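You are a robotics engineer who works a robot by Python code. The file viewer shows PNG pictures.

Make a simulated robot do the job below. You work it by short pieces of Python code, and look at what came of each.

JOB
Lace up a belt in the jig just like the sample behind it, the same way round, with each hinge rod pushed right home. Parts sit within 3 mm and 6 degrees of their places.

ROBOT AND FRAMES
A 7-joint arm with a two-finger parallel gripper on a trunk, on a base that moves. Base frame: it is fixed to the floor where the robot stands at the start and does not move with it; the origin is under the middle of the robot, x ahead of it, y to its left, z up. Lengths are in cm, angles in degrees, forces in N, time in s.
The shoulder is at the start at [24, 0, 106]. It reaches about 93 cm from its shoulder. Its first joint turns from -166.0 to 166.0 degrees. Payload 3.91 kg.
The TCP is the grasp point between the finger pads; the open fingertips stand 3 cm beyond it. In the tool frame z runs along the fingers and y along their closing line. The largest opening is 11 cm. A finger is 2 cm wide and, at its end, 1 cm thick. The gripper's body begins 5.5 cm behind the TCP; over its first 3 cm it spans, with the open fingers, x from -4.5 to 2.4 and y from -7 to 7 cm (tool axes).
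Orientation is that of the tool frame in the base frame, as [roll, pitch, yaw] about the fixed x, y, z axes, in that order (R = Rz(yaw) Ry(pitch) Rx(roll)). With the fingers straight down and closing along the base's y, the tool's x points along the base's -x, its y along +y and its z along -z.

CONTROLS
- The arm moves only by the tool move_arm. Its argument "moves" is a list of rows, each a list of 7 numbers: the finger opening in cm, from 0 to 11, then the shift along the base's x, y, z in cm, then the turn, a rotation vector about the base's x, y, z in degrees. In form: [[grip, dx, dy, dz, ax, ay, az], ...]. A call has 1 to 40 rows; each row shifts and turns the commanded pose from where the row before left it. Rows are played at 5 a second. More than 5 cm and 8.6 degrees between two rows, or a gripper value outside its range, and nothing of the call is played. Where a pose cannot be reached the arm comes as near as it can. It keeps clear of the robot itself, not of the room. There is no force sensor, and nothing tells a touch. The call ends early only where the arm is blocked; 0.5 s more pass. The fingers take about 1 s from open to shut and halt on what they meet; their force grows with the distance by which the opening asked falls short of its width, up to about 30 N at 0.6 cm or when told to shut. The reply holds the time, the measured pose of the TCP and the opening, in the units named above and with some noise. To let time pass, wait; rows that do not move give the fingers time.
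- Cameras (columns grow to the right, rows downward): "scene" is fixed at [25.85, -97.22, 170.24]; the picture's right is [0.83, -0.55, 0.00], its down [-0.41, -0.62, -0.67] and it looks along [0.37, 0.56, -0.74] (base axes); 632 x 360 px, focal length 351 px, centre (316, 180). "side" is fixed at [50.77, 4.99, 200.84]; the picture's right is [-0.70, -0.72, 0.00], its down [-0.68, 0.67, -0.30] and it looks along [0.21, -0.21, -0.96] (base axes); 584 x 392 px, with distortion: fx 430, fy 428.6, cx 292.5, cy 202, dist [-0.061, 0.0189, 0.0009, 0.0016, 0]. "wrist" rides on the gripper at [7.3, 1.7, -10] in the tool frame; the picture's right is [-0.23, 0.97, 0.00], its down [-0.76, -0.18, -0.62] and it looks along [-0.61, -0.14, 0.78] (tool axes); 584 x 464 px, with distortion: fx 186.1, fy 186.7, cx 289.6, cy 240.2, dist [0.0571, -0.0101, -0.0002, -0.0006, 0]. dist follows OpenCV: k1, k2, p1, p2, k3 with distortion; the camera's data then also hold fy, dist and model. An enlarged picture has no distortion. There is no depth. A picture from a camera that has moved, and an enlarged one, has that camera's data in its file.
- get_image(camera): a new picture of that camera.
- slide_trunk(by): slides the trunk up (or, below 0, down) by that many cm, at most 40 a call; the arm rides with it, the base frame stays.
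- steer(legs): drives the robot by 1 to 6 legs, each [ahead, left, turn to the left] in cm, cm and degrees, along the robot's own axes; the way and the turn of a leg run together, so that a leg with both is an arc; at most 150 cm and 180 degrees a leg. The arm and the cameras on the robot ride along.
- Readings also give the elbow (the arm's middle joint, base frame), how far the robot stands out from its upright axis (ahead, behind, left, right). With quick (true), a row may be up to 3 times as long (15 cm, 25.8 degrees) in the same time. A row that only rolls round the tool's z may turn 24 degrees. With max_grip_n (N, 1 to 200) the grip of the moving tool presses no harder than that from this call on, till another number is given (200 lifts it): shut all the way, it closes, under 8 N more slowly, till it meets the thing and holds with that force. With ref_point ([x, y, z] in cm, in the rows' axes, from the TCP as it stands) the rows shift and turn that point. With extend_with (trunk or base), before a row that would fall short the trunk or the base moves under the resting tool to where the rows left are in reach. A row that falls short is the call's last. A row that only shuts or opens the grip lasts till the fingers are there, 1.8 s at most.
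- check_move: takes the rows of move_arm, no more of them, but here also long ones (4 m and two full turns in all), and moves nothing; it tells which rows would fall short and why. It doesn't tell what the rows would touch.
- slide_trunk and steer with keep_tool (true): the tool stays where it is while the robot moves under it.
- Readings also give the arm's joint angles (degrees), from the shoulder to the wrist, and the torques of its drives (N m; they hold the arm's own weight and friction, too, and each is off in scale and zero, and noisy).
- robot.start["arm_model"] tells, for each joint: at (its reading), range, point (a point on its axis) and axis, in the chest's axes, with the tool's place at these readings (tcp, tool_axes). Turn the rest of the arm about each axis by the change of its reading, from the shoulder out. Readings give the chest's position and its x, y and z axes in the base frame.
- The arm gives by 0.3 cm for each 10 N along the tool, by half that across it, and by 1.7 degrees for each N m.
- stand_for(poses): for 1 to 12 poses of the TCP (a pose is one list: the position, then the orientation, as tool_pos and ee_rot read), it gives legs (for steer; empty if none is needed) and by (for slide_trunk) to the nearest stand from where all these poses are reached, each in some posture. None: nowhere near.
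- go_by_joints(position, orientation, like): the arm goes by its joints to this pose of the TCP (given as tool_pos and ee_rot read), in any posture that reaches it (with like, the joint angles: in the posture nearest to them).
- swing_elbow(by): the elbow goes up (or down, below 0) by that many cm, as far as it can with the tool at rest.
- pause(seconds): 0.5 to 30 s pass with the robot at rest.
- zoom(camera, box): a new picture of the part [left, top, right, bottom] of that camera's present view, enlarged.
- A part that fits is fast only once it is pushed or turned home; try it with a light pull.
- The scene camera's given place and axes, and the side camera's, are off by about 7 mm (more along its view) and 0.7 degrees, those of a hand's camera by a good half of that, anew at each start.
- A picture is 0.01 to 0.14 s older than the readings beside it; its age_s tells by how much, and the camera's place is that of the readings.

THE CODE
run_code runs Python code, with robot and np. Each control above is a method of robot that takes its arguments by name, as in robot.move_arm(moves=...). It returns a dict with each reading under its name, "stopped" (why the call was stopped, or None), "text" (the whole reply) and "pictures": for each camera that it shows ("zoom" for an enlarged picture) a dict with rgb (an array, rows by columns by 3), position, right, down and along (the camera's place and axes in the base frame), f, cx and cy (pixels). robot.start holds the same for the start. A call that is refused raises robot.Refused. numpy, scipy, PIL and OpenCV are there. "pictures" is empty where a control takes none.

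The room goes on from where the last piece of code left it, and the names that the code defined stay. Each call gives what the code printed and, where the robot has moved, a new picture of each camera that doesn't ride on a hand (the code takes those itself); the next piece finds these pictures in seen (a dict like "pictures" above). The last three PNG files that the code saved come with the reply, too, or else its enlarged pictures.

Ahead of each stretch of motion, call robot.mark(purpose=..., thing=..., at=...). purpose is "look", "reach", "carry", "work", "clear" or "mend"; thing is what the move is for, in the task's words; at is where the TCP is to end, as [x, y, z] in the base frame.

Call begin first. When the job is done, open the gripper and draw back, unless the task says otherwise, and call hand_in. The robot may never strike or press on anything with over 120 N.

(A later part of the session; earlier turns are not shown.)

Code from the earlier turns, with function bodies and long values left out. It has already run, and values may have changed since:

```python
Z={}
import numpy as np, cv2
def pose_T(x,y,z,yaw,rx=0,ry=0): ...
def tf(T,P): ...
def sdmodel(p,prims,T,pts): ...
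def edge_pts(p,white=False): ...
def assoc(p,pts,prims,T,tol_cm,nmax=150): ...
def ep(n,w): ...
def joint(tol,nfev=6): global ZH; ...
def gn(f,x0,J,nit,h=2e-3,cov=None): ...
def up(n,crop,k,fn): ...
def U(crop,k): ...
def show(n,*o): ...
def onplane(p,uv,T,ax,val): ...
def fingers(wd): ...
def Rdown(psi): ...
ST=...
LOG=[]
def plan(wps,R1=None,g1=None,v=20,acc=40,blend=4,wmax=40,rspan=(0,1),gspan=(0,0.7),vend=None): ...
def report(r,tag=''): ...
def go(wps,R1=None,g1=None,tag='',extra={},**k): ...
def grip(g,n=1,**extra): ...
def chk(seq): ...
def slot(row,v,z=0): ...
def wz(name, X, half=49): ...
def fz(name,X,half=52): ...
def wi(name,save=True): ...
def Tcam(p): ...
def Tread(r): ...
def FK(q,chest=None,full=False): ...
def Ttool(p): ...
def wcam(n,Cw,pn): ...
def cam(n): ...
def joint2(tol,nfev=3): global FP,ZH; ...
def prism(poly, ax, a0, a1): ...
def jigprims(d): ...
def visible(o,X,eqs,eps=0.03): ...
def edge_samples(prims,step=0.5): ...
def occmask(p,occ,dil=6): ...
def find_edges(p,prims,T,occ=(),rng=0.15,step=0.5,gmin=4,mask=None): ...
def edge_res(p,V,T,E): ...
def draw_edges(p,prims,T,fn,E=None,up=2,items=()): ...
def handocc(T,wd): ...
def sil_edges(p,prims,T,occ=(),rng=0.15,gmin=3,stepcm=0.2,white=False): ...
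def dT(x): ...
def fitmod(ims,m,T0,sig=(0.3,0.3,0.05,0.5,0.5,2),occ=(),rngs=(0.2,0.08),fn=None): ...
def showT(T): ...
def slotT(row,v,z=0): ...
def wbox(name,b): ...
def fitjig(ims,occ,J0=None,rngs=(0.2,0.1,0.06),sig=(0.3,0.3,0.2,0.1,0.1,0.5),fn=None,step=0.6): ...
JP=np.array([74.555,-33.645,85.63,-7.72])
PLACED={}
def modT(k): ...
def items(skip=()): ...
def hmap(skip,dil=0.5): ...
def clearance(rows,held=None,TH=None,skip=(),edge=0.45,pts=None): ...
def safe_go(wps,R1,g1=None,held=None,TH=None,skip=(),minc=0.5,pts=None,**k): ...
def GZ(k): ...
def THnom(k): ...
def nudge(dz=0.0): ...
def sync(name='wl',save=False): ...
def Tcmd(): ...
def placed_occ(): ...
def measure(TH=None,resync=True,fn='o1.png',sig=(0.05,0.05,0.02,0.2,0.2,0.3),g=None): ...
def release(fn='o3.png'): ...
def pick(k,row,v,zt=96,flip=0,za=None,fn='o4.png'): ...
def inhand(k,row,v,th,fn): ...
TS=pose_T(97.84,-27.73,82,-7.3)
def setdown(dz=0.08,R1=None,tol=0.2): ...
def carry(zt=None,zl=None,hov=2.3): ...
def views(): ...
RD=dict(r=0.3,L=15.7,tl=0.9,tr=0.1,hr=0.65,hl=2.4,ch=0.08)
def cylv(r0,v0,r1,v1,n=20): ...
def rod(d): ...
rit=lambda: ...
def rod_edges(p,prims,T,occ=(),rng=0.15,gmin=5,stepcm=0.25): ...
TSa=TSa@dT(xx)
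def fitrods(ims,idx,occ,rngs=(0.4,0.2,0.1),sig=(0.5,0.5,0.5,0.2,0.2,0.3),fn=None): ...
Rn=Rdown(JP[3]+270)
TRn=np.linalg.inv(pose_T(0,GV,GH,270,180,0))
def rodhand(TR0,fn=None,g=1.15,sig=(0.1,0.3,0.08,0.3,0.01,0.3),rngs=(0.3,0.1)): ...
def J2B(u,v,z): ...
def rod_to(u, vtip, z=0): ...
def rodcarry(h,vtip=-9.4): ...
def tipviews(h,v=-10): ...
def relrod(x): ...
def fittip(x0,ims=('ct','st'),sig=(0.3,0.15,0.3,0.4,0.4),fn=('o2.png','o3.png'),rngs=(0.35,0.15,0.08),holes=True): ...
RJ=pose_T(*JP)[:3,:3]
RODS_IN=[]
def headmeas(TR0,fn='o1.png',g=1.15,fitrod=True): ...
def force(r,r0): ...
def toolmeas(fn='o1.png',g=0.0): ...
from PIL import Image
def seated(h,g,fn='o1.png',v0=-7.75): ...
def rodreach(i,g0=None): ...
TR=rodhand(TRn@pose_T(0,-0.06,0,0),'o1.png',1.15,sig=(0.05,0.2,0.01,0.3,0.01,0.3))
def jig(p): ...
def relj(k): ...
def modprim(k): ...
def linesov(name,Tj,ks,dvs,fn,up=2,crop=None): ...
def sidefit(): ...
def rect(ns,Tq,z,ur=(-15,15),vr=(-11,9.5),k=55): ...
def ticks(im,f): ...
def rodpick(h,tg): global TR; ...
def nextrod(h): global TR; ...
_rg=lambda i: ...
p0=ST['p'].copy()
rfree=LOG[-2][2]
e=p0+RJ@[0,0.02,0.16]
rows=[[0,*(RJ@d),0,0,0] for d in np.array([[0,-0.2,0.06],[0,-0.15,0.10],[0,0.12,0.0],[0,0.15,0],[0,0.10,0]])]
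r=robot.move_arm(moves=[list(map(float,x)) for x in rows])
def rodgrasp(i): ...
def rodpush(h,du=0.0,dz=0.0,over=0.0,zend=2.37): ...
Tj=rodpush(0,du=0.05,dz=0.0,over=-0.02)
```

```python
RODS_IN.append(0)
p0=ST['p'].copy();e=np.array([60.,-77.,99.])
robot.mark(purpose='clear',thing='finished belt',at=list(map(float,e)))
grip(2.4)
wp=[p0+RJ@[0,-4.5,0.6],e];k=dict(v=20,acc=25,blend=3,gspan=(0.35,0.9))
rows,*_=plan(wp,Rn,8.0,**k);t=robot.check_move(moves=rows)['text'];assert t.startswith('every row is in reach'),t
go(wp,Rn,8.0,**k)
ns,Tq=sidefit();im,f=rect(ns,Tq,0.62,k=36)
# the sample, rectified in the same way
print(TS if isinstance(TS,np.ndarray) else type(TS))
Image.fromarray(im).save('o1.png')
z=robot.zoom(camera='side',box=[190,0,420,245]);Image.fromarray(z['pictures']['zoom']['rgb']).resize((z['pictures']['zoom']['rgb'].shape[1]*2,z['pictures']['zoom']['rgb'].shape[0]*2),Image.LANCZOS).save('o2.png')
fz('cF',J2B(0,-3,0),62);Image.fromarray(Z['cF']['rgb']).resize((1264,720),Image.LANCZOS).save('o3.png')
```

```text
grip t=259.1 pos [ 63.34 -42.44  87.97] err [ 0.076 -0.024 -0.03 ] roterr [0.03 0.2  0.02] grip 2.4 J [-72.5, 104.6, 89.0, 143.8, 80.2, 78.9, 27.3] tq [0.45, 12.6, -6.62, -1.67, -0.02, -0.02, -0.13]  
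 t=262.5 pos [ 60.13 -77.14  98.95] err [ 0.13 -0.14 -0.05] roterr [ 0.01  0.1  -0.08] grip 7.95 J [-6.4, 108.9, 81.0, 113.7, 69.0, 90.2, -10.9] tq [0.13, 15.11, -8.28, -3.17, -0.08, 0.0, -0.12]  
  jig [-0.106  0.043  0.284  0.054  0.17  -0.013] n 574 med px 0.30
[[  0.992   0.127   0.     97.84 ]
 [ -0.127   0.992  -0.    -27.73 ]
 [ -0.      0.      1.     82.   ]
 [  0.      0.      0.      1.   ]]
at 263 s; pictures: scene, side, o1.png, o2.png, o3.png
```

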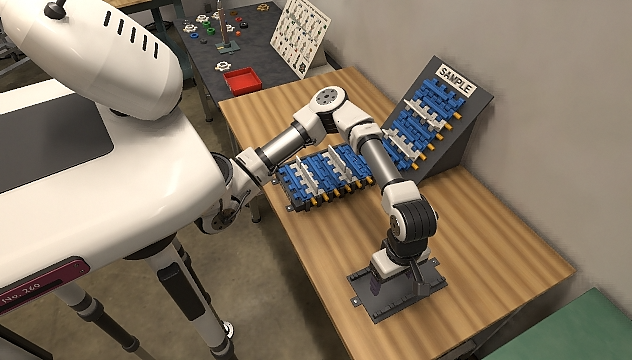

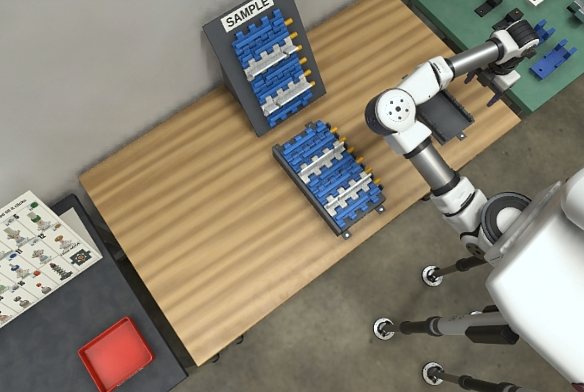

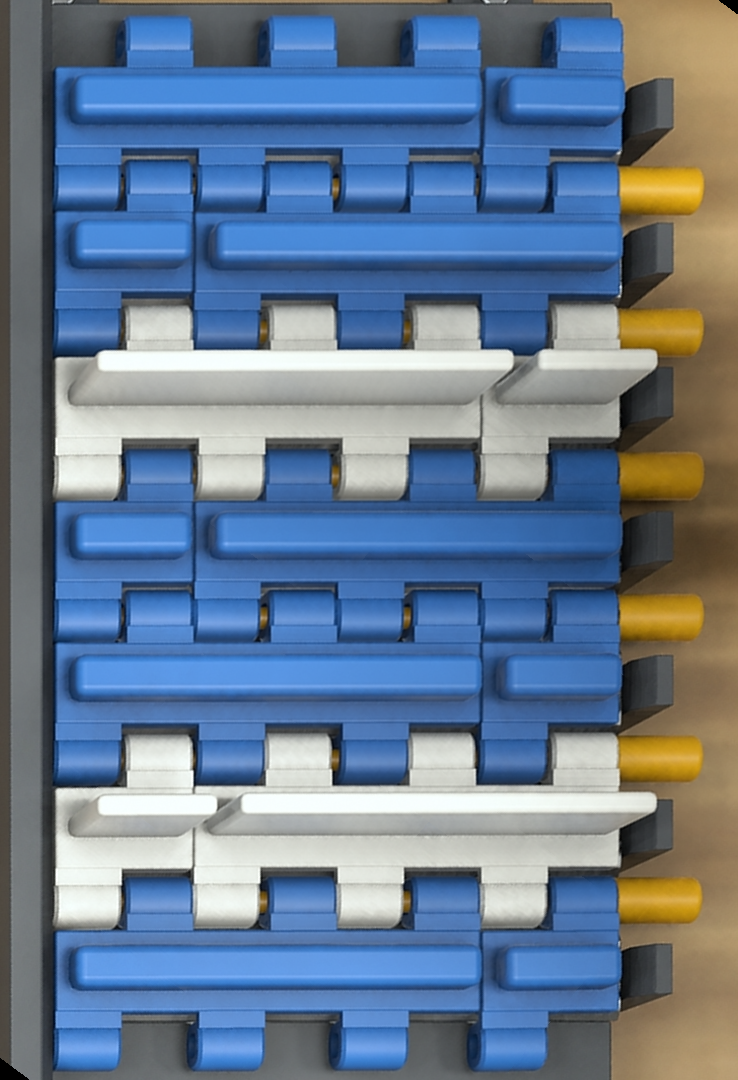

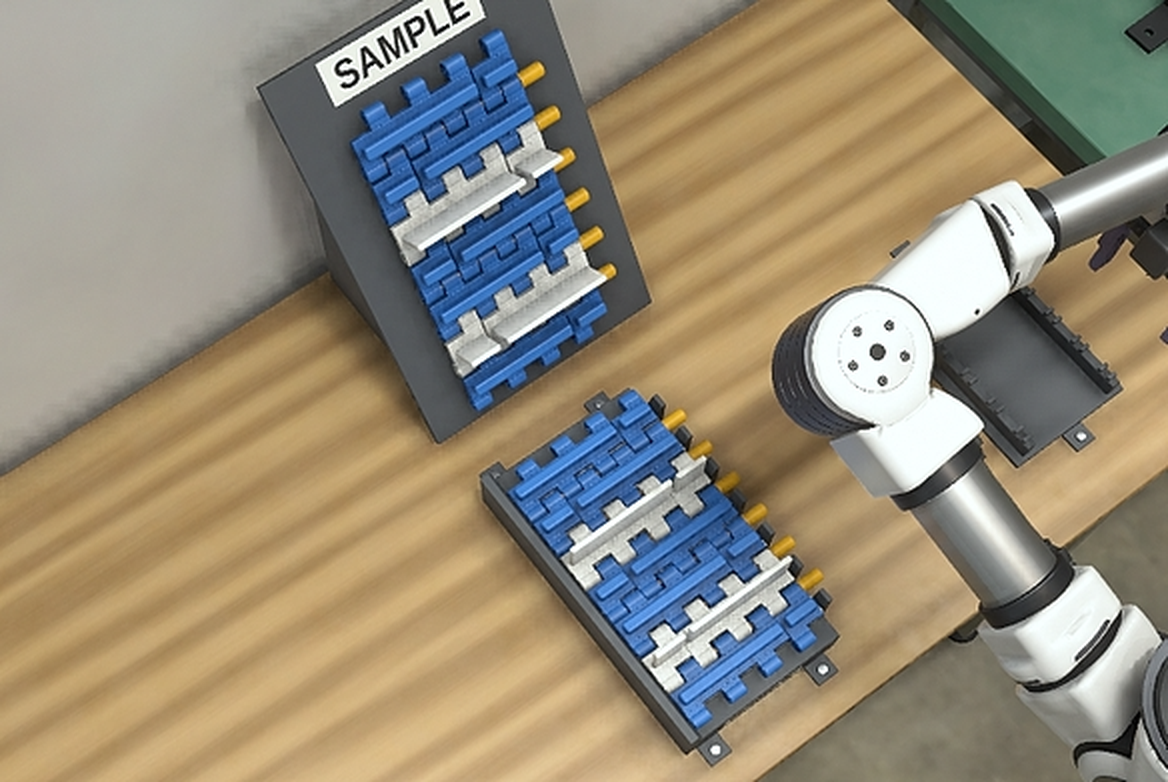

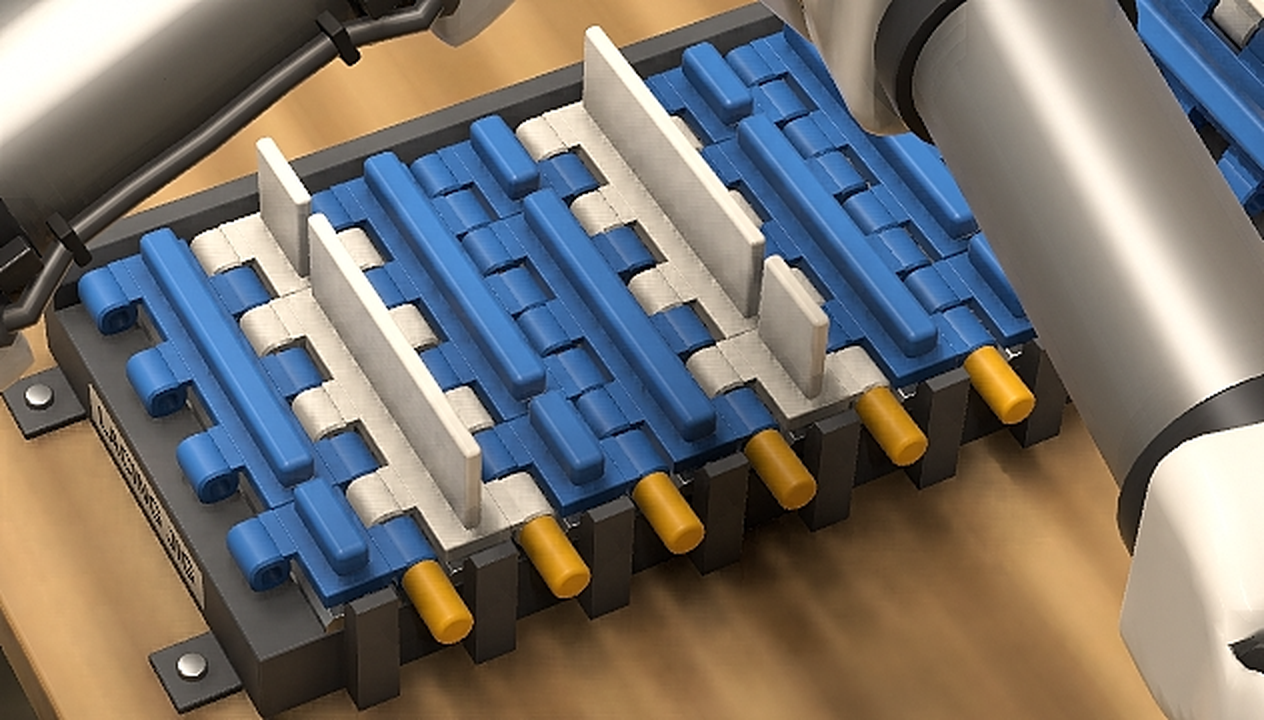

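```python
for k in ['SI','S','HX','FINAL','T5','X0']:
    print(k,str(globals()[k])[:400])
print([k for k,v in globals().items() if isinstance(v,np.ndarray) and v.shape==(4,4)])
for k,v in list(globals().items()):
    if isinstance(v,np.ndarray) and v.shape==(4,4) and v[0,3]>90: print(k,showT(v))
```

```text
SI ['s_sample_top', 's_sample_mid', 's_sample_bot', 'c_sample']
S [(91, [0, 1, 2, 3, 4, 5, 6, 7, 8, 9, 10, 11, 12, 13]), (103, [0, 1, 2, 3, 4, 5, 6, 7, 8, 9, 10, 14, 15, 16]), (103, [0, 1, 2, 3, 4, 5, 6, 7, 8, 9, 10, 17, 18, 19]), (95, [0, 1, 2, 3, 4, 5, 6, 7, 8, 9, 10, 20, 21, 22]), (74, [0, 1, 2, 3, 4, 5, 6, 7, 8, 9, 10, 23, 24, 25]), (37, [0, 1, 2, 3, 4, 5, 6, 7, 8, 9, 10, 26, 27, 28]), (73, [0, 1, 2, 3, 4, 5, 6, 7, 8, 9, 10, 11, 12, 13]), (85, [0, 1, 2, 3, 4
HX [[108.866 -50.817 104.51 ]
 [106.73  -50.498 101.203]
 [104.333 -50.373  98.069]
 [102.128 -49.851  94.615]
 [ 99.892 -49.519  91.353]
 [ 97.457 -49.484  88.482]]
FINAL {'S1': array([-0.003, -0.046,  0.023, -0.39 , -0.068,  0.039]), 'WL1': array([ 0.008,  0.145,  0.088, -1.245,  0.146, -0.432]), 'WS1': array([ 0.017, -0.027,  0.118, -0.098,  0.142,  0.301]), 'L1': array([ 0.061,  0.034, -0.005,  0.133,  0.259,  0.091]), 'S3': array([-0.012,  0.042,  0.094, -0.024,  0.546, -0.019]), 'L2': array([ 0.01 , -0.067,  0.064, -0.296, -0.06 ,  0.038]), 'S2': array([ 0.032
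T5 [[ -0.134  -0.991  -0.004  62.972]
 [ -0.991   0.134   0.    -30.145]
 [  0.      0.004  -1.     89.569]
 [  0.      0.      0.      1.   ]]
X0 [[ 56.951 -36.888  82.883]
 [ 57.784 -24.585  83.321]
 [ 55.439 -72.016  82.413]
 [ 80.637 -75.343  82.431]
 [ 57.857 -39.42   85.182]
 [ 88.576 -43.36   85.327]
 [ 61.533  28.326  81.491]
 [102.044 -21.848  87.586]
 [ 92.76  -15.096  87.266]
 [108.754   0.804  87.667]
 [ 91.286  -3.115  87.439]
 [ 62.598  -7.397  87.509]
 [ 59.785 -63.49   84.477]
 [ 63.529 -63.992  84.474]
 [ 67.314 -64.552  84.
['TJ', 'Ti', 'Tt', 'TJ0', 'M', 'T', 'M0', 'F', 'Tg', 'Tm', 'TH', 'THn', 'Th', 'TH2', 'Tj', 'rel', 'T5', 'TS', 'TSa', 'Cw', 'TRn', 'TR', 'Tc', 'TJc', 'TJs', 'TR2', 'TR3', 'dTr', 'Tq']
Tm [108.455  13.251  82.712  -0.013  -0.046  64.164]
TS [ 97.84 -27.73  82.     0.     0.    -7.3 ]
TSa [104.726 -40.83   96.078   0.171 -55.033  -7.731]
at 263 s; pictures: none, as the robot has not moved
```

```python
nsS=[]
for i,(u,v) in enumerate([(10,-5),(10,4),(0,-5),(0,4),(-10,-5),(-10,4)]):
    fz('sp%d'%i,tf(TSa,[u,v,0])[0],36);nsS.append('sp%d'%i)
imS,f=rect(nsS,TSa,0.62,k=36);imJ,f=rect(ns,Tq,0.62,k=36)
Image.fromarray(np.hstack([ticks(imS,f),ticks(imJ,f)])).save('o1.png')
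def headfit(ns,T,h):
    T0=T@pose_T(-10+4*h,-7.8,0,0);x=np.zeros(6);pr=rod(RD)[1:]
    for rng in (0.3,0.1):
        ob=[]
        for n in ns:
            p=cam(n);E=rod_edges(p,pr,T0@dT(x),(),rng,stepcm=0.06)
            if len(E)>4:ob.append((p,E))
        x=gn(lambda y:np.r_[np.concatenate([sdmodel(p,pr,T0@dT(y),E)/1.5 for p,E in ob]),y/np.array((0.2,0.4,0.01,0.1,0.01,0.3))],x,None,6)
    return (x[:2]+[0,-7.8]).round(2)
print('sample',[headfit(nsS,TSa,h) for h in range(6)])
print('mine  ',[headfit(ns,Tq,h) for h in range(6)])
a,_=rect(nsS,TSa,0.62,ur=(7,14),k=60);b,_=rect(ns,Tq,0.62,ur=(7,14),k=60)
Image.fromarray(np.vstack([a,b])).save('o2.png')
```

```text
sample [array([ 0.01, -7.98]), array([ 0.  , -7.98]), array([ 0.  , -7.98]), array([ 0.  , -7.97]), array([-0.  , -7.96]), array([-0.  , -7.95])]
mine   [array([ 0.11, -8.05]), array([ 0.06, -7.69]), array([-0. , -7.7]), array([-0.04, -7.69]), array([-0.02, -8.1 ]), array([-0.07, -8.04])]
at 263 s; pictures: o1.png, o2.png
```

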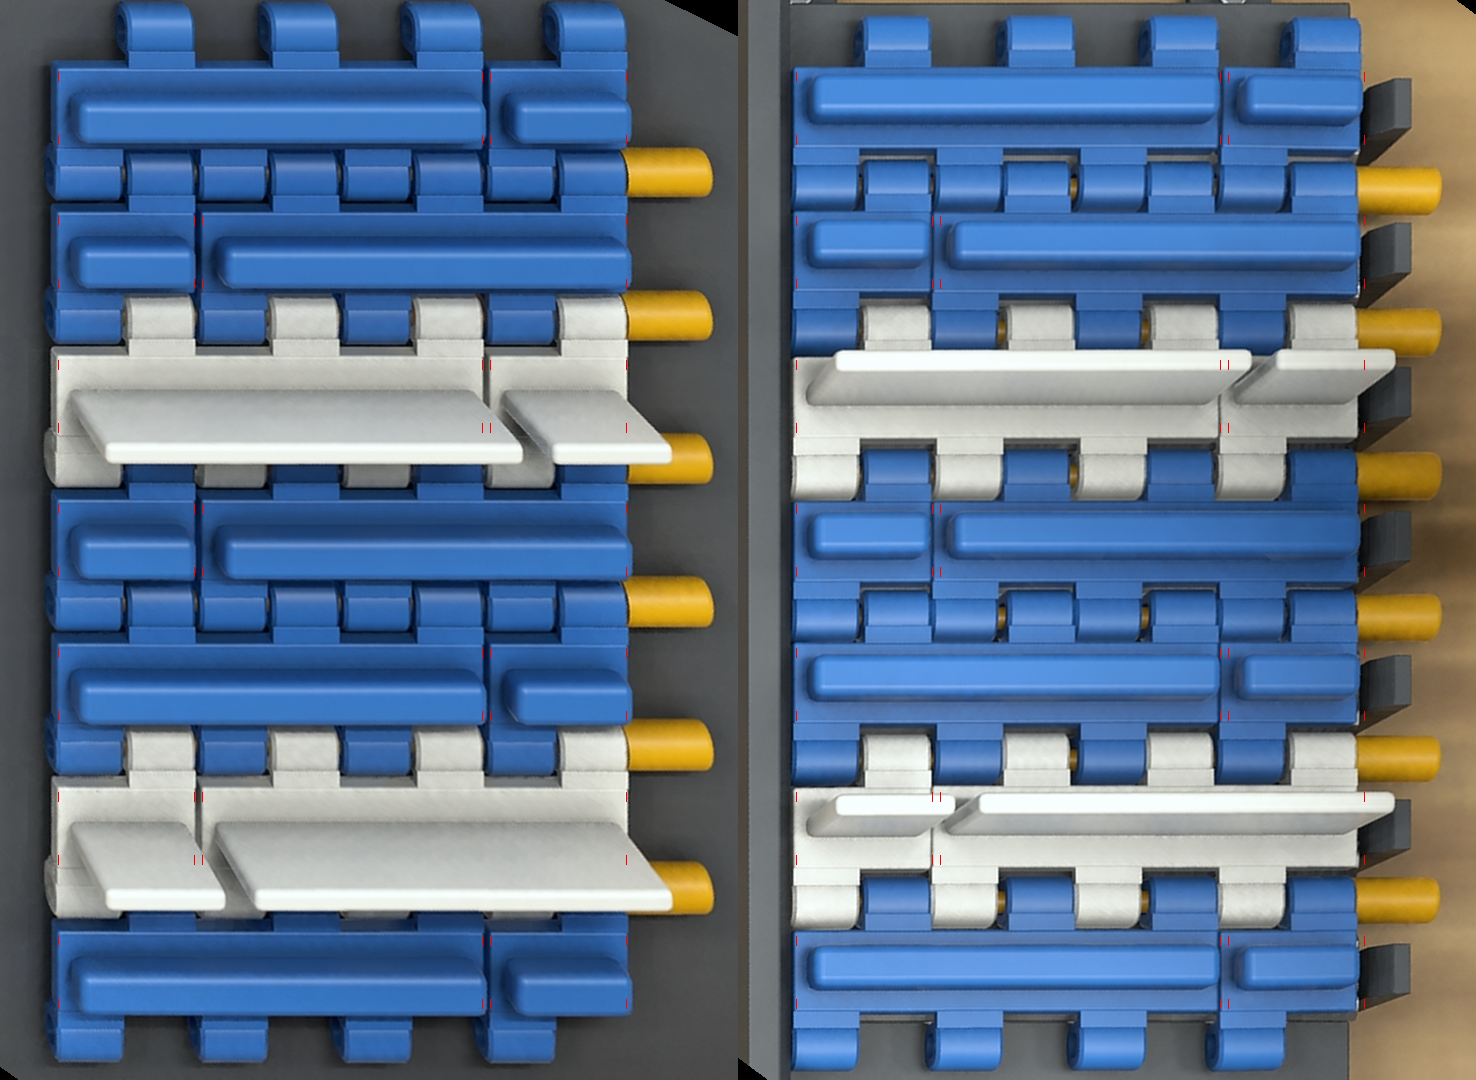

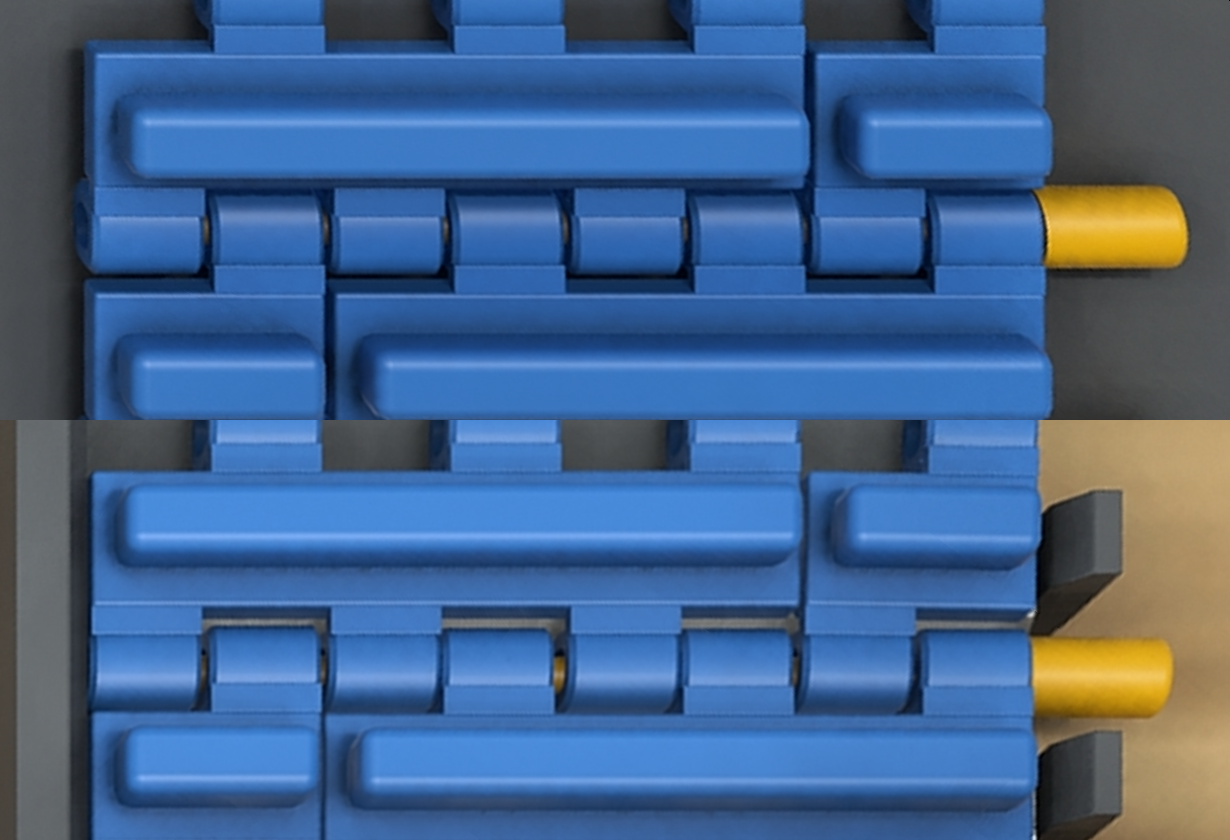

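```python
tg=J2B(-8.03,-2.0,5.5)
robot.mark(purpose='reach',thing='white flight of row 2 (to centre the belt in the jig)',at=list(map(float,tg)))
wp=[tg+[0,0,5.5]+RJ@[0,-6,0],tg+[0,0,4.0],tg];k=dict(v=20,acc=20,blend=[4,2.2],gspan=(0,0.6))
rows,*_=plan(wp,Rn,2.4,**k);t=robot.check_move(moves=rows)['text'];print(t[:200],len(rows));assert t.startswith('every row is in reach')
P=ST['p']+np.cumsum(np.array(rows)[:,1:4],0);print(np.array([jig(p) for p in P]).round(1)[-9:])
go(wp,Rn,2.4,**k)
def topview(g,fn='o1.png'):
    T=sync('wh');vs=[wbox('wh_a',(110,60,310,220)),wbox('wh_b',(270,40,470,200)),wbox('wh_m',(200,120,360,247)),wbox('wh_c',(0,90,200,250)),wbox('wh_d',(384,20,584,180))]
    occ=[handocc(T,g)]+placed_occ()+[(rod(RD),pose_T(*JP)@pose_T(-10+4*k,-7.8,0,0)) for k in range(6)]
    Tj=fitjig(vs,occ,rngs=(0.25,0.12,0.06),sig=(0.15,0.15,0.1,0.3,0.3,0.3),step=0.4)
    print('  TCP in jig',showT(np.linalg.inv(Tj)@T))
    if fn:
        wbox('wz1',(170,110,410,300));linesov('wz1',Tj,[k for k in PLACED if relj(k)[1,3]<-1],[0,0.3],fn)
    return Tj
Tj=topview(2.4)
```

```text
every row is in reach 17
[[ -8.2 -19.8  11.8]
 [ -8.2 -15.9  11.5]
 [ -8.1 -12.   11.3]
 [ -8.   -8.2  10.9]
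 [ -8.   -4.7  10.2]
 [ -8.   -2.4   8.9]
 [ -8.   -2.    7.1]
 [ -8.   -2.    5.9]
 [ -8.   -2.    5.5]]
 t=266.3 pos [ 66.53 -34.65  91.12] err [ 0.201 -0.102 -0.01 ] roterr [ 0.04  0.3  -0.28] grip 2.34 J [-81.7, 92.8, 80.3, 136.2, 80.9, 94.8, 42.9] tq [-0.46, 13.12, -7.58, -1.26, 0.03, -0.11, -0.15]  
  camera says off [ 0.213  0.026 -0.041] rot [-0.    0.22 -0.1 ]
  jig [ 0.103 -0.013 -0.041 -0.043  0.093 -0.022] n 353 med px 0.57
  TCP in jig [ -7.934  -1.94    5.485 179.873   0.01  -90.073]
at 266 s; pictures: scene, side, o1.png
```

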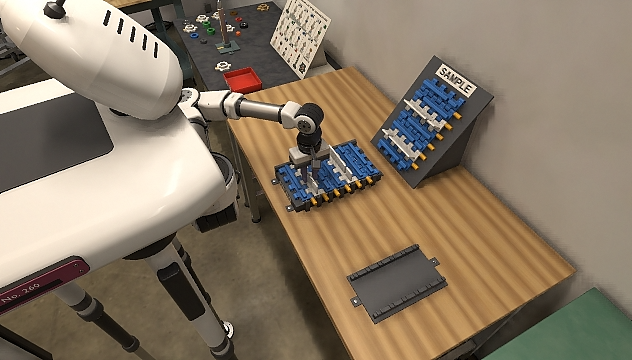

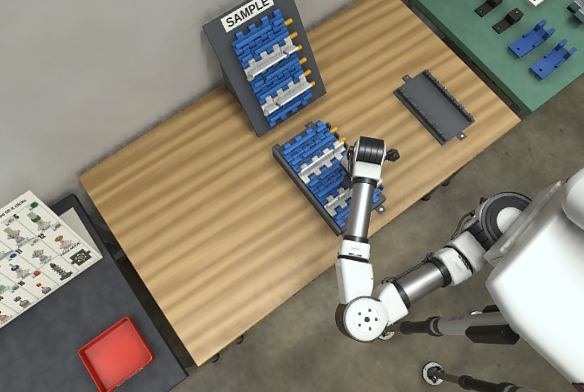

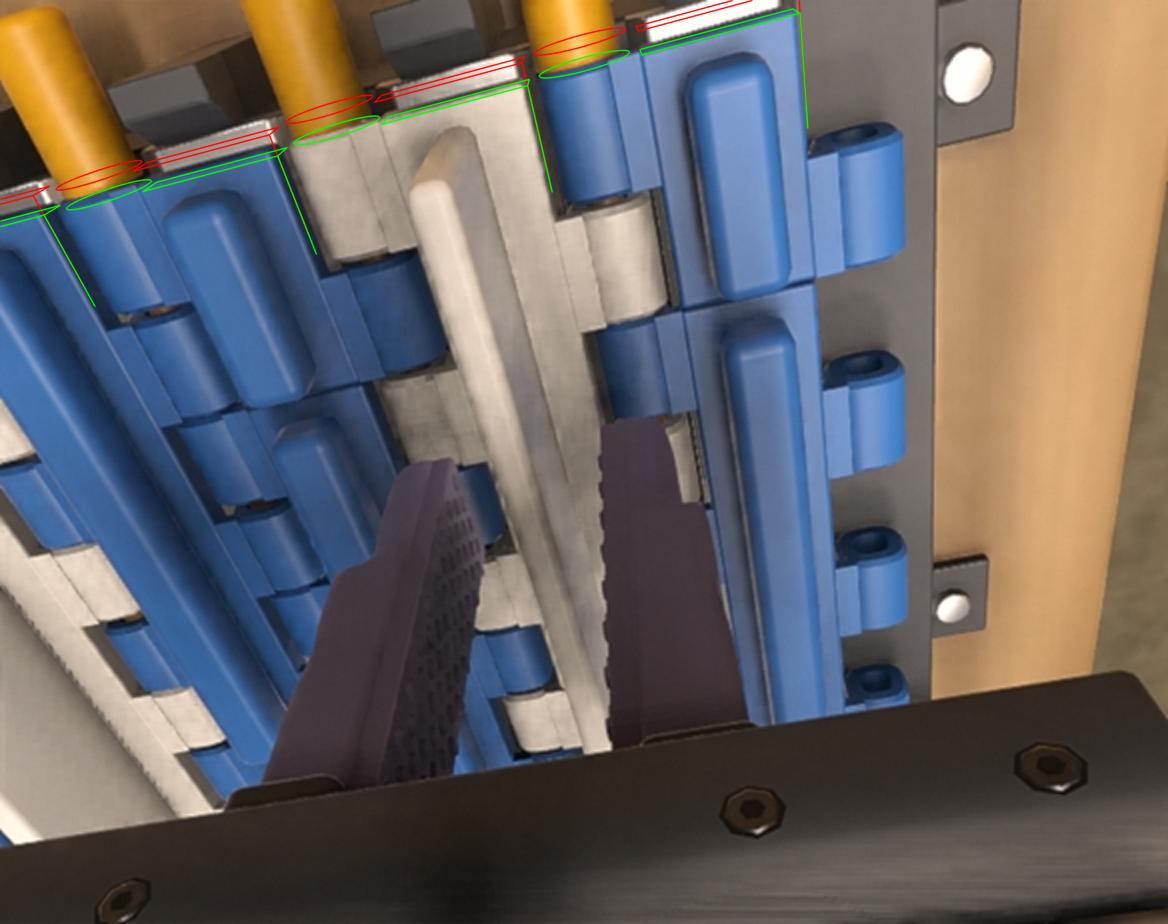

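```python
e=ST['p']+RJ@[-0.05,-0.36,0]
robot.mark(purpose='work',thing='belt rows 1 to 3 (centre them in the jig)',at=list(map(float,e)))
r0=grip(0)
r=go([e],Rn,v=1.0,acc=4)
force(r,r0)
Tj=topview(0.6,None)
wbox('wz1',(170,70,410,260));linesov('wz1',Tj,[k for k in PLACED if relj(k)[1,3]<-1],[0,0.3],'o1.png')
wbox('wz2',(215,95,335,165));linesov('wz2',Tj,[k for k in PLACED if relj(k)[1,3]<-1],[0,0.3],'o2.png')
```

```text
grip t=267.1 pos [ 66.51 -34.46  91.08] err [ 0.181  0.088 -0.05 ] roterr [ 0.04  0.3  -0.28] grip 0.51 J [-81.7, 92.8, 80.2, 136.1, 80.8, 94.9, 42.9] tq [0.24, 13.31, -7.55, -1.77, 0.01, -0.22, -0.1]  
 t=268.2 pos [ 66.33 -34.78  91.21] err [0.099 0.118 0.08 ] roterr [ 0.01  0.1  -0.08] grip 0.51 J [-81.5, 92.9, 80.2, 136.5, 80.8, 94.7, 42.3] tq [0.07, 11.9, -6.52, -0.83, -0.35, -0.2, -0.04]  
  push by the arm (u,v,z) N [-1.3 -1.  -3.2]
  camera says off [ 0.228  0.123 -0.109] rot [0.05 0.13 0.07]
  jig [ 0.092 -0.012 -0.174  0.066  0.172  0.055] n 388 med px 0.52
  TCP in jig [  -7.982   -2.182    5.543 -179.96    -0.03   -89.99 ]
at 268 s; pictures: scene, side, o1.png, o2.png
```

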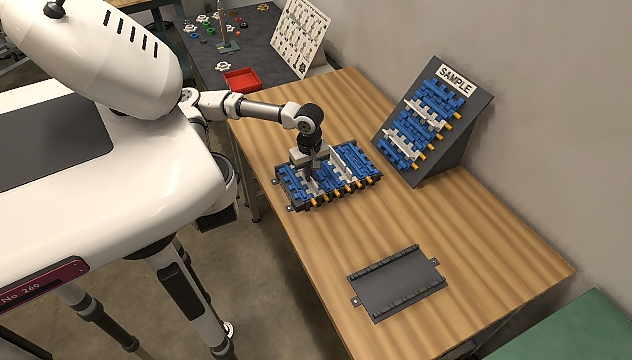

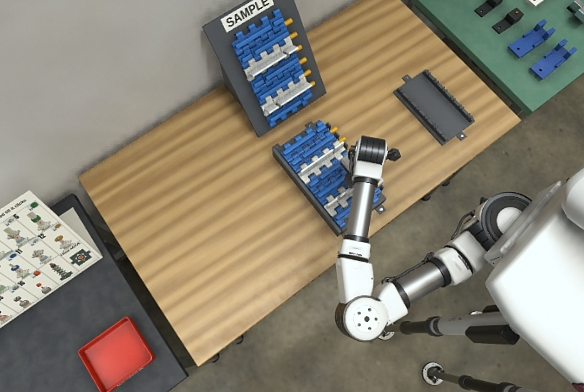

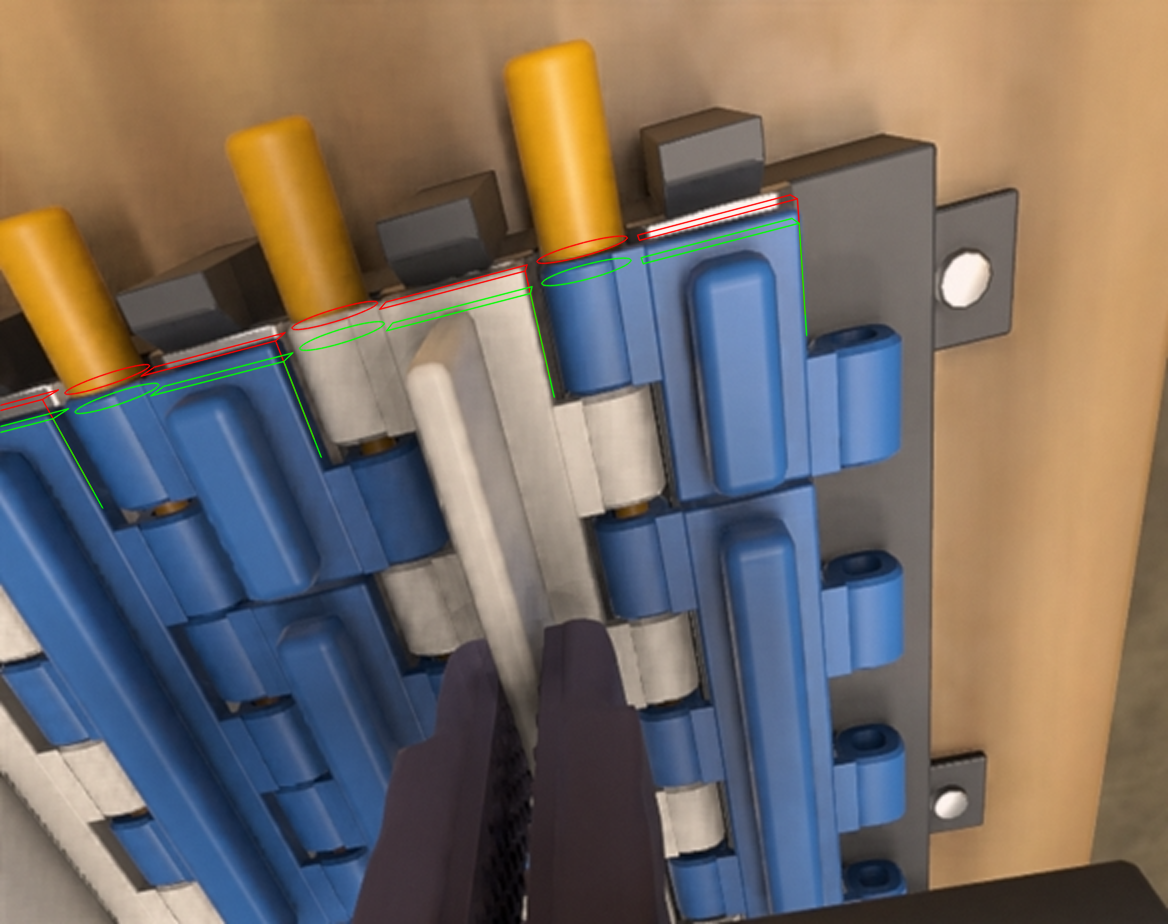

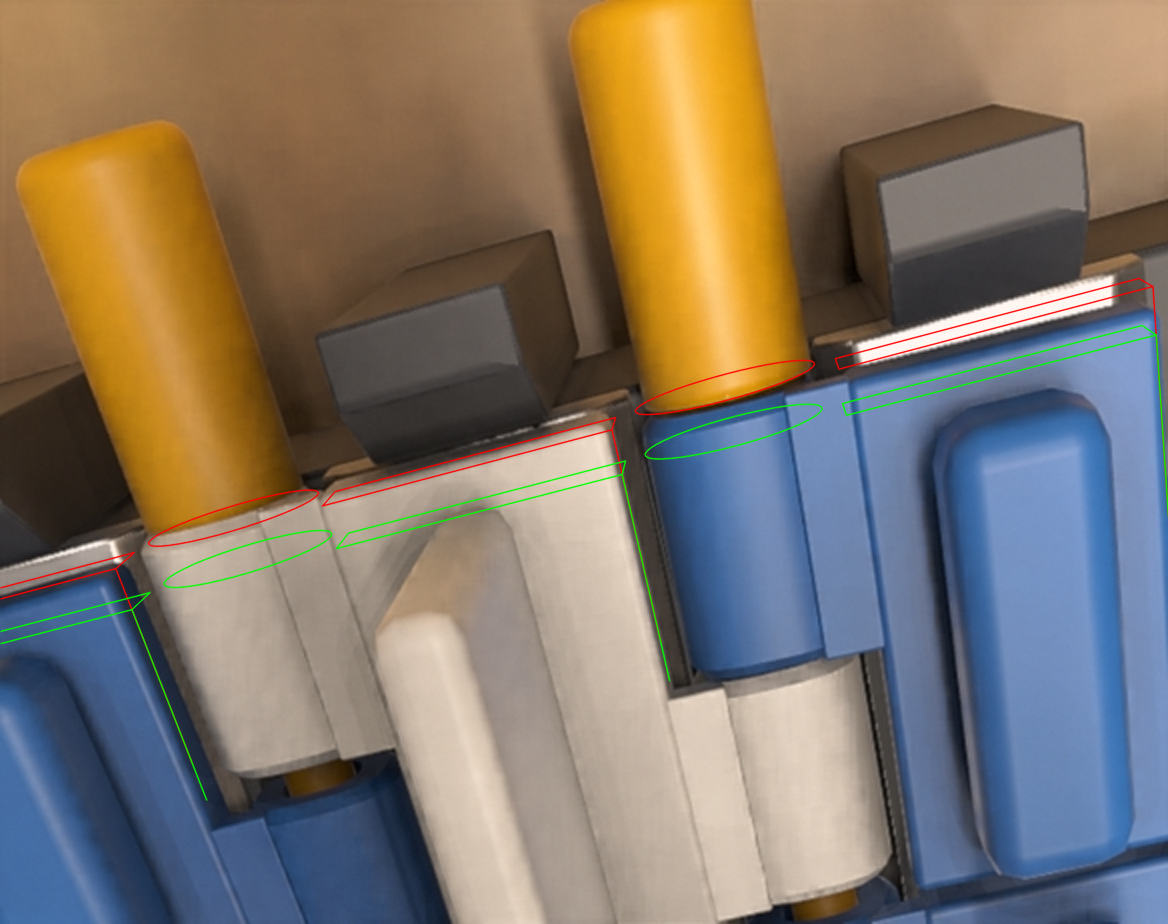

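```python
tg=J2B(3.95,-1.5,5.5);p0=ST['p'].copy()
robot.mark(purpose='reach',thing='white flight of row 5 (to centre the belt in the jig)',at=list(map(float,tg)))
grip(2.4)
wp=[p0+[0,0,4.0],tg+[0,0,4.0],tg];k=dict(v=14,acc=20,blend=[1.8,1.8])
rows,*_=plan(wp,Rn,2.4,**k);t=robot.check_move(moves=rows)['text'];assert t.startswith('every row is in reach')
P=np.array([jig(p) for p in ST['p']+np.cumsum(np.array(rows)[:,1:4],0)]);print(P.round(1))
assert all(p[2]>7.6 or min(abs(p[0]+8),abs(p[0]-4))<0.4 for p in P)
go(wp,Rn,2.4,**k)
Tj=topview(2.4,None)
wbox('wz1',(170,70,410,260));linesov('wz1',Tj,[k for k in PLACED if relj(k)[1,3]<-1],[0,0.3],'o1.png')
```

```text
grip t=269.0 pos [ 66.46 -34.81  91.06] err [ 0.229  0.088 -0.07 ] roterr [ 0.01  0.1  -0.08] grip 2.39 J [-81.5, 92.8, 80.4, 136.5, 81.0, 94.6, 42.3] tq [-0.01, 13.13, -7.72, -1.57, -0.06, -0.04, -0.08]  
[[-8.1 -2.4  5.9]
 [-8.1 -2.4  6.9]
 [-7.9 -2.3  8.7]
 [-5.8 -2.2  9.5]
 [-3.3 -2.   9.5]
 [-0.8 -1.8  9.5]
 [ 1.7 -1.7  9.5]
 [ 3.8 -1.5  8.7]
 [ 4.  -1.5  6.9]
 [ 4.  -1.5  5.9]
 [ 4.  -1.5  5.5]]
 t=271.6 pos [ 78.44 -35.66  91.03] err [ 0.172  0.002 -0.1  ] roterr [ 0.01  0.1  -0.08] grip 2.39 J [-66.1, 94.3, 84.0, 114.8, 83.5, 93.7, 48.8] tq [-0.48, 15.45, -8.97, -1.17, -0.02, -0.11, -0.08]  
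  camera says off [ 0.118  0.027 -0.062] rot [ 0.08  0.04 -0.03]
  jig [ 0.04  -0.041  0.055  0.39  -0.018  0.005] n 525 med px 0.73
  TCP in jig [  4.025  -1.379   5.391 179.928  -0.313 -90.039]
at 272 s; pictures: scene, side, o1.png
```

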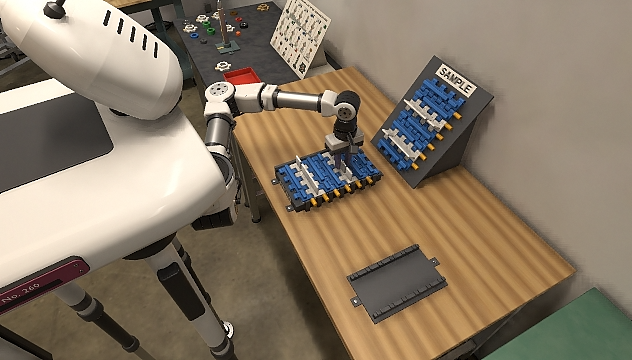

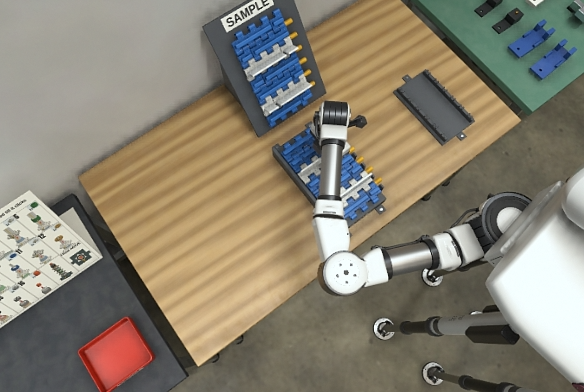

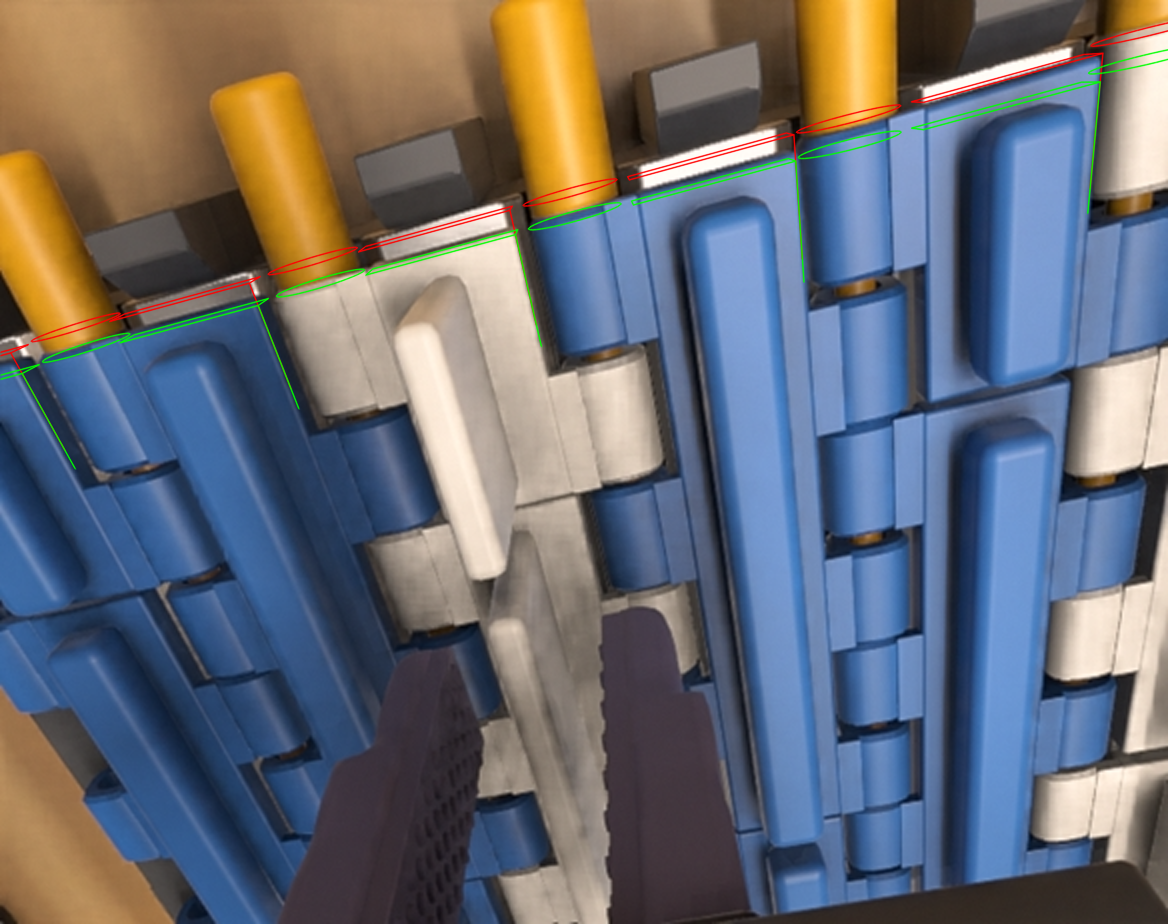

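```python
e=ST['p']+RJ@[0,-0.26,0]
robot.mark(purpose='work',thing='belt rows 4 to 6 (centre them in the jig)',at=list(map(float,e)))
r0=grip(0)
r=go([e],Rn,v=1.0,acc=4)
force(r,r0)
Tj=topview(0.6,None)
wbox('wz1',(150,70,390,260));linesov('wz1',Tj,[k for k in PLACED if relj(k)[1,3]<-1],[0,0.3],'o1.png')
wbox('wz2',(160,95,310,185));linesov('wz2',Tj,[k for k in PLACED if relj(k)[1,3]<-1],[0,0.3],'o2.png')
```

```text
grip t=272.4 pos [ 78.44 -35.66  91.03] err [ 0.172  0.002 -0.1  ] roterr [ 0.01  0.1  -0.08] grip 0.48 J [-66.2, 94.3, 84.0, 114.8, 83.5, 93.7, 48.8] tq [-0.17, 15.76, -8.93, -1.04, -0.02, -0.13, -0.06]  
 t=273.1 pos [ 78.24 -35.87  90.96] err [ 0.007  0.05  -0.17 ] roterr [ 0.01  0.1  -0.08] grip 0.48 J [-65.9, 94.3, 84.0, 114.9, 83.5, 93.7, 48.5] tq [0.45, 15.78, -9.1, -1.04, -0.12, -0.18, -0.1]  
  push by the arm (u,v,z) N [-0.1 -0.6  0.4]
  camera says off [ 0.143  0.109 -0.126] rot [-0.02  0.09 -0.02]
  jig [ 0.033 -0.013 -0.029  0.12   0.021  0.013] n 436 med px 0.59
  TCP in jig [  4.042  -1.61    5.408 179.934  -0.147 -90.032]
at 273 s; pictures: scene, side, o1.png, o2.png
```

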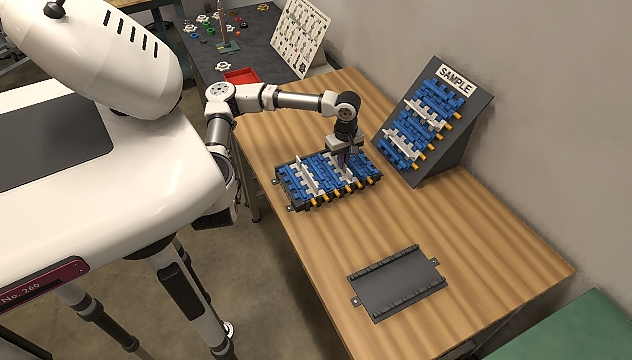

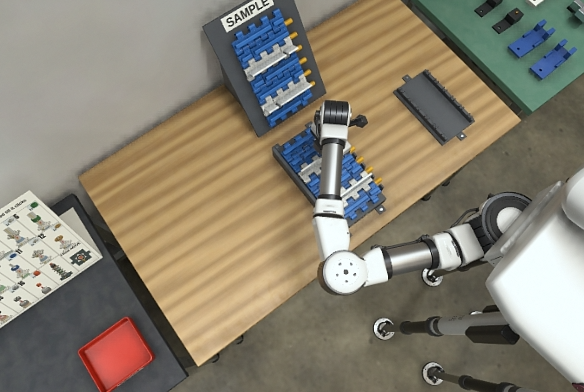

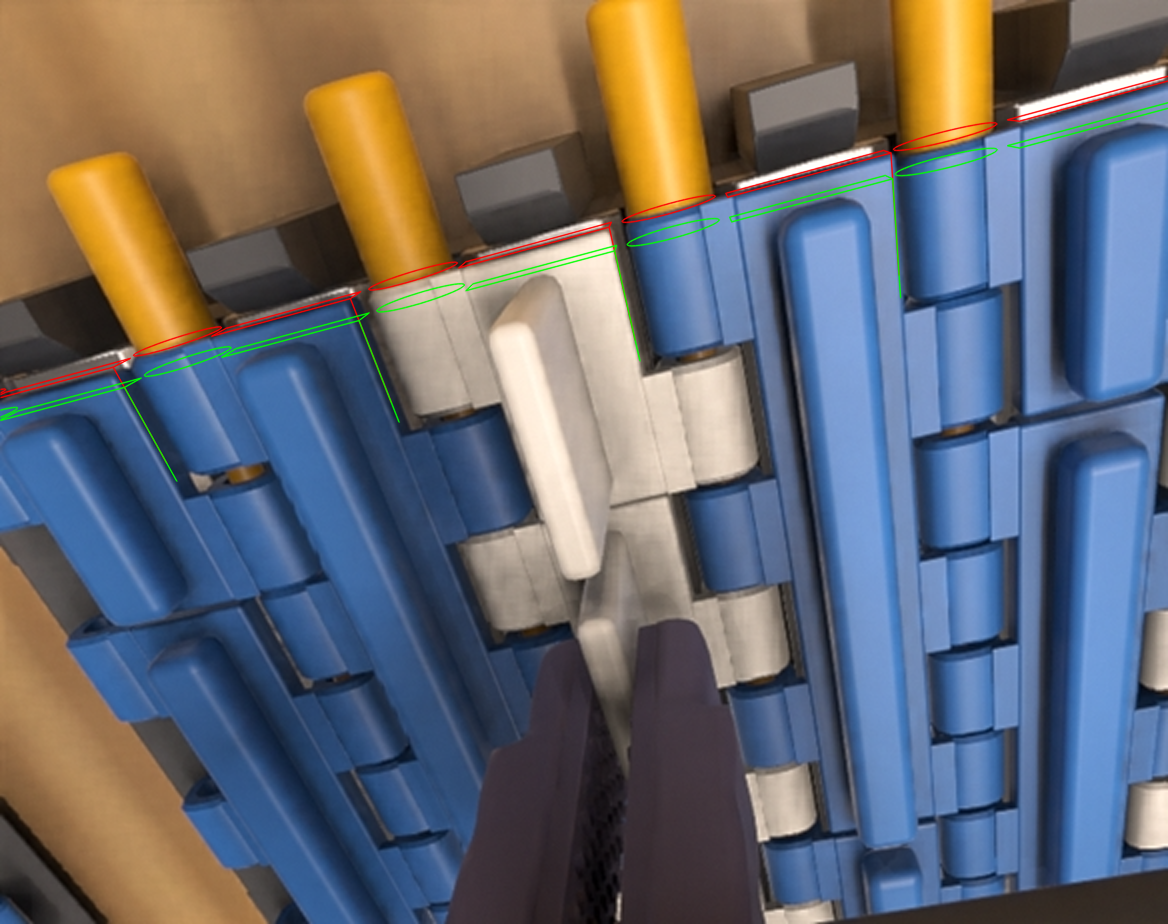

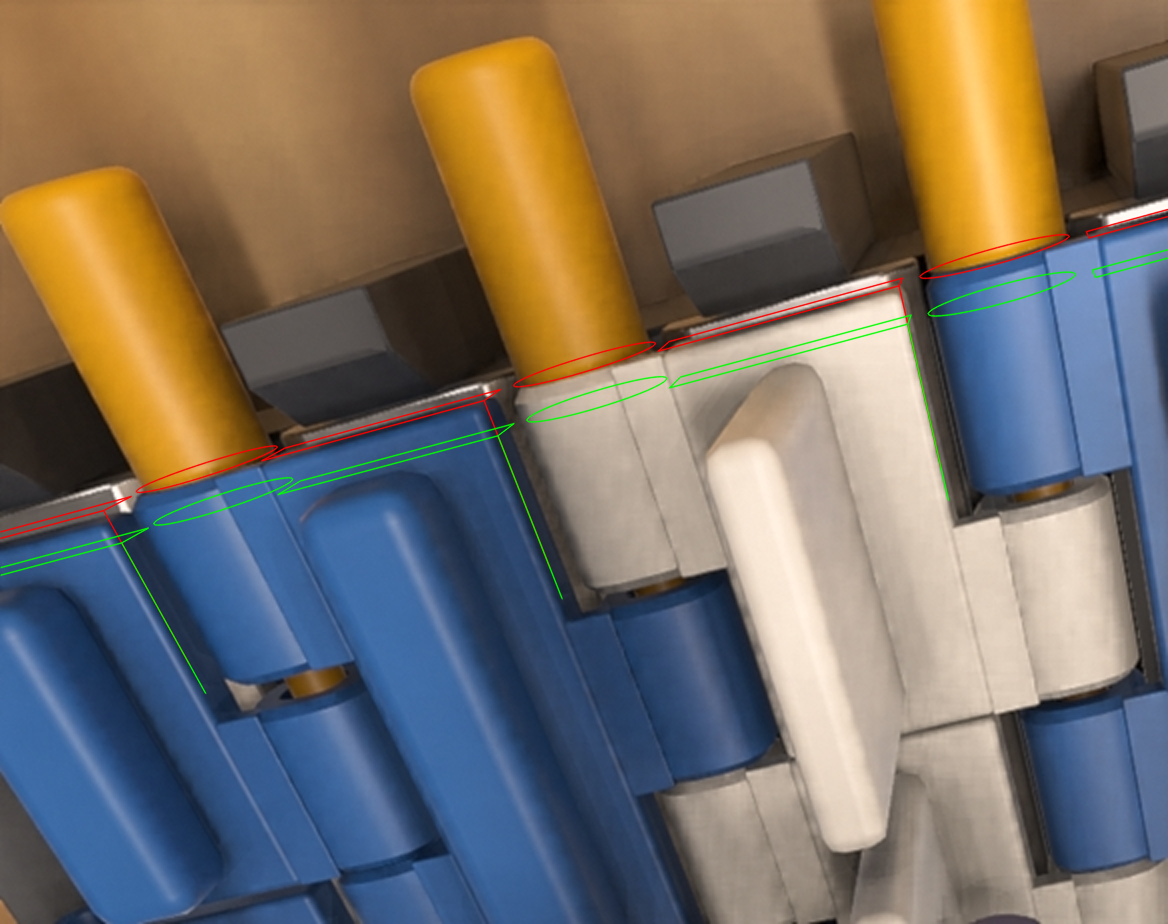

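```python
p0=ST['p'].copy();e=np.array([62.,-76.,100.])
robot.mark(purpose='clear',thing='finished belt',at=list(map(float,e)))
grip(2.4)
wp=[p0+[0,0,7.0],e];k=dict(v=20,acc=22,blend=3.5,gspan=(0.3,0.9))
rows,*_=plan(wp,Rn,8.0,**k);t=robot.check_move(moves=rows)['text'];assert t.startswith('every row is in reach'),t
print(np.array([jig(p) for p in ST['p']+np.cumsum(np.array(rows)[:,1:4],0)]).round(1)[:6])
go(wp,Rn,8.0,**k)
ns,Tq=sidefit();imJ,f=rect(ns,Tq,0.62,k=36)
Image.fromarray(np.hstack([ticks(imS,f),ticks(imJ,f)])).save('o1.png')
fz('cF',J2B(0,-3,0),62);Image.fromarray(Z['cF']['rgb']).resize((1264,720),Image.LANCZOS).save('o2.png')
# rear ends of the heads, read off the rectified pictures
def rear(ns,T):
    im,f=rect(ns,T,0.55,k=60);im=im.astype(float);out=[]
    for h in range(6):
        x0,y=f(-10+4*h,-9.3);y=int(y);s=(im[y-9:y+10,:,0]-1.7*im[y-9:y+10,:,2]).mean(0);g=-np.gradient(cv2.GaussianBlur(s[None],(0,0),1.5)[0])
        a=int(x0)+25;j=a+np.argmax(g[a:a+65]);out.append(round(9.5-j/60,2))
    return out
print('sample',rear(nsS,TSa));print('mine  ',rear(ns,Tq))
```

```text
grip t=274.0 pos [ 78.24 -35.88  90.97] err [ 0.007  0.04  -0.16 ] roterr [ 0.01  0.1  -0.08] grip 2.38 J [-65.9, 94.3, 84.0, 114.9, 83.5, 93.7, 48.4] tq [-0.31, 15.55, -9.08, -1.2, -0.02, -0.03, -0.09]  
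[[  3.9  -1.8   5.9]
 [  3.9  -1.8   7.2]
 [  3.9  -1.8   9.4]
 [  3.6  -3.   12. ]
 [  2.7  -6.6  12.7]
 [  1.7 -10.4  12.9]]
 t=277.9 pos [ 62.04 -76.06  99.81] err [ 0.04 -0.06 -0.19] roterr [0.21 0.07 0.12] grip 7.97 J [-8.8, 109.4, 80.0, 112.3, 68.2, 91.6, -7.8] tq [-0.13, 15.53, -8.33, -2.98, 0.09, -0.08, -0.11]  
  jig [-0.106  0.043  0.286  0.053  0.178 -0.014] n 571 med px 0.31
sample [np.float64(-10.32), np.float64(-10.32), np.float64(-10.32), np.float64(-10.32), np.float64(-10.3), np.float64(-10.3)]
mine   [np.float64(-10.23), np.float64(-10.35), np.float64(-10.17), np.float64(-10.25), np.float64(-10.25), np.float64(-10.25)]
at 278 s; pictures: scene, side, o1.png, o2.png
```

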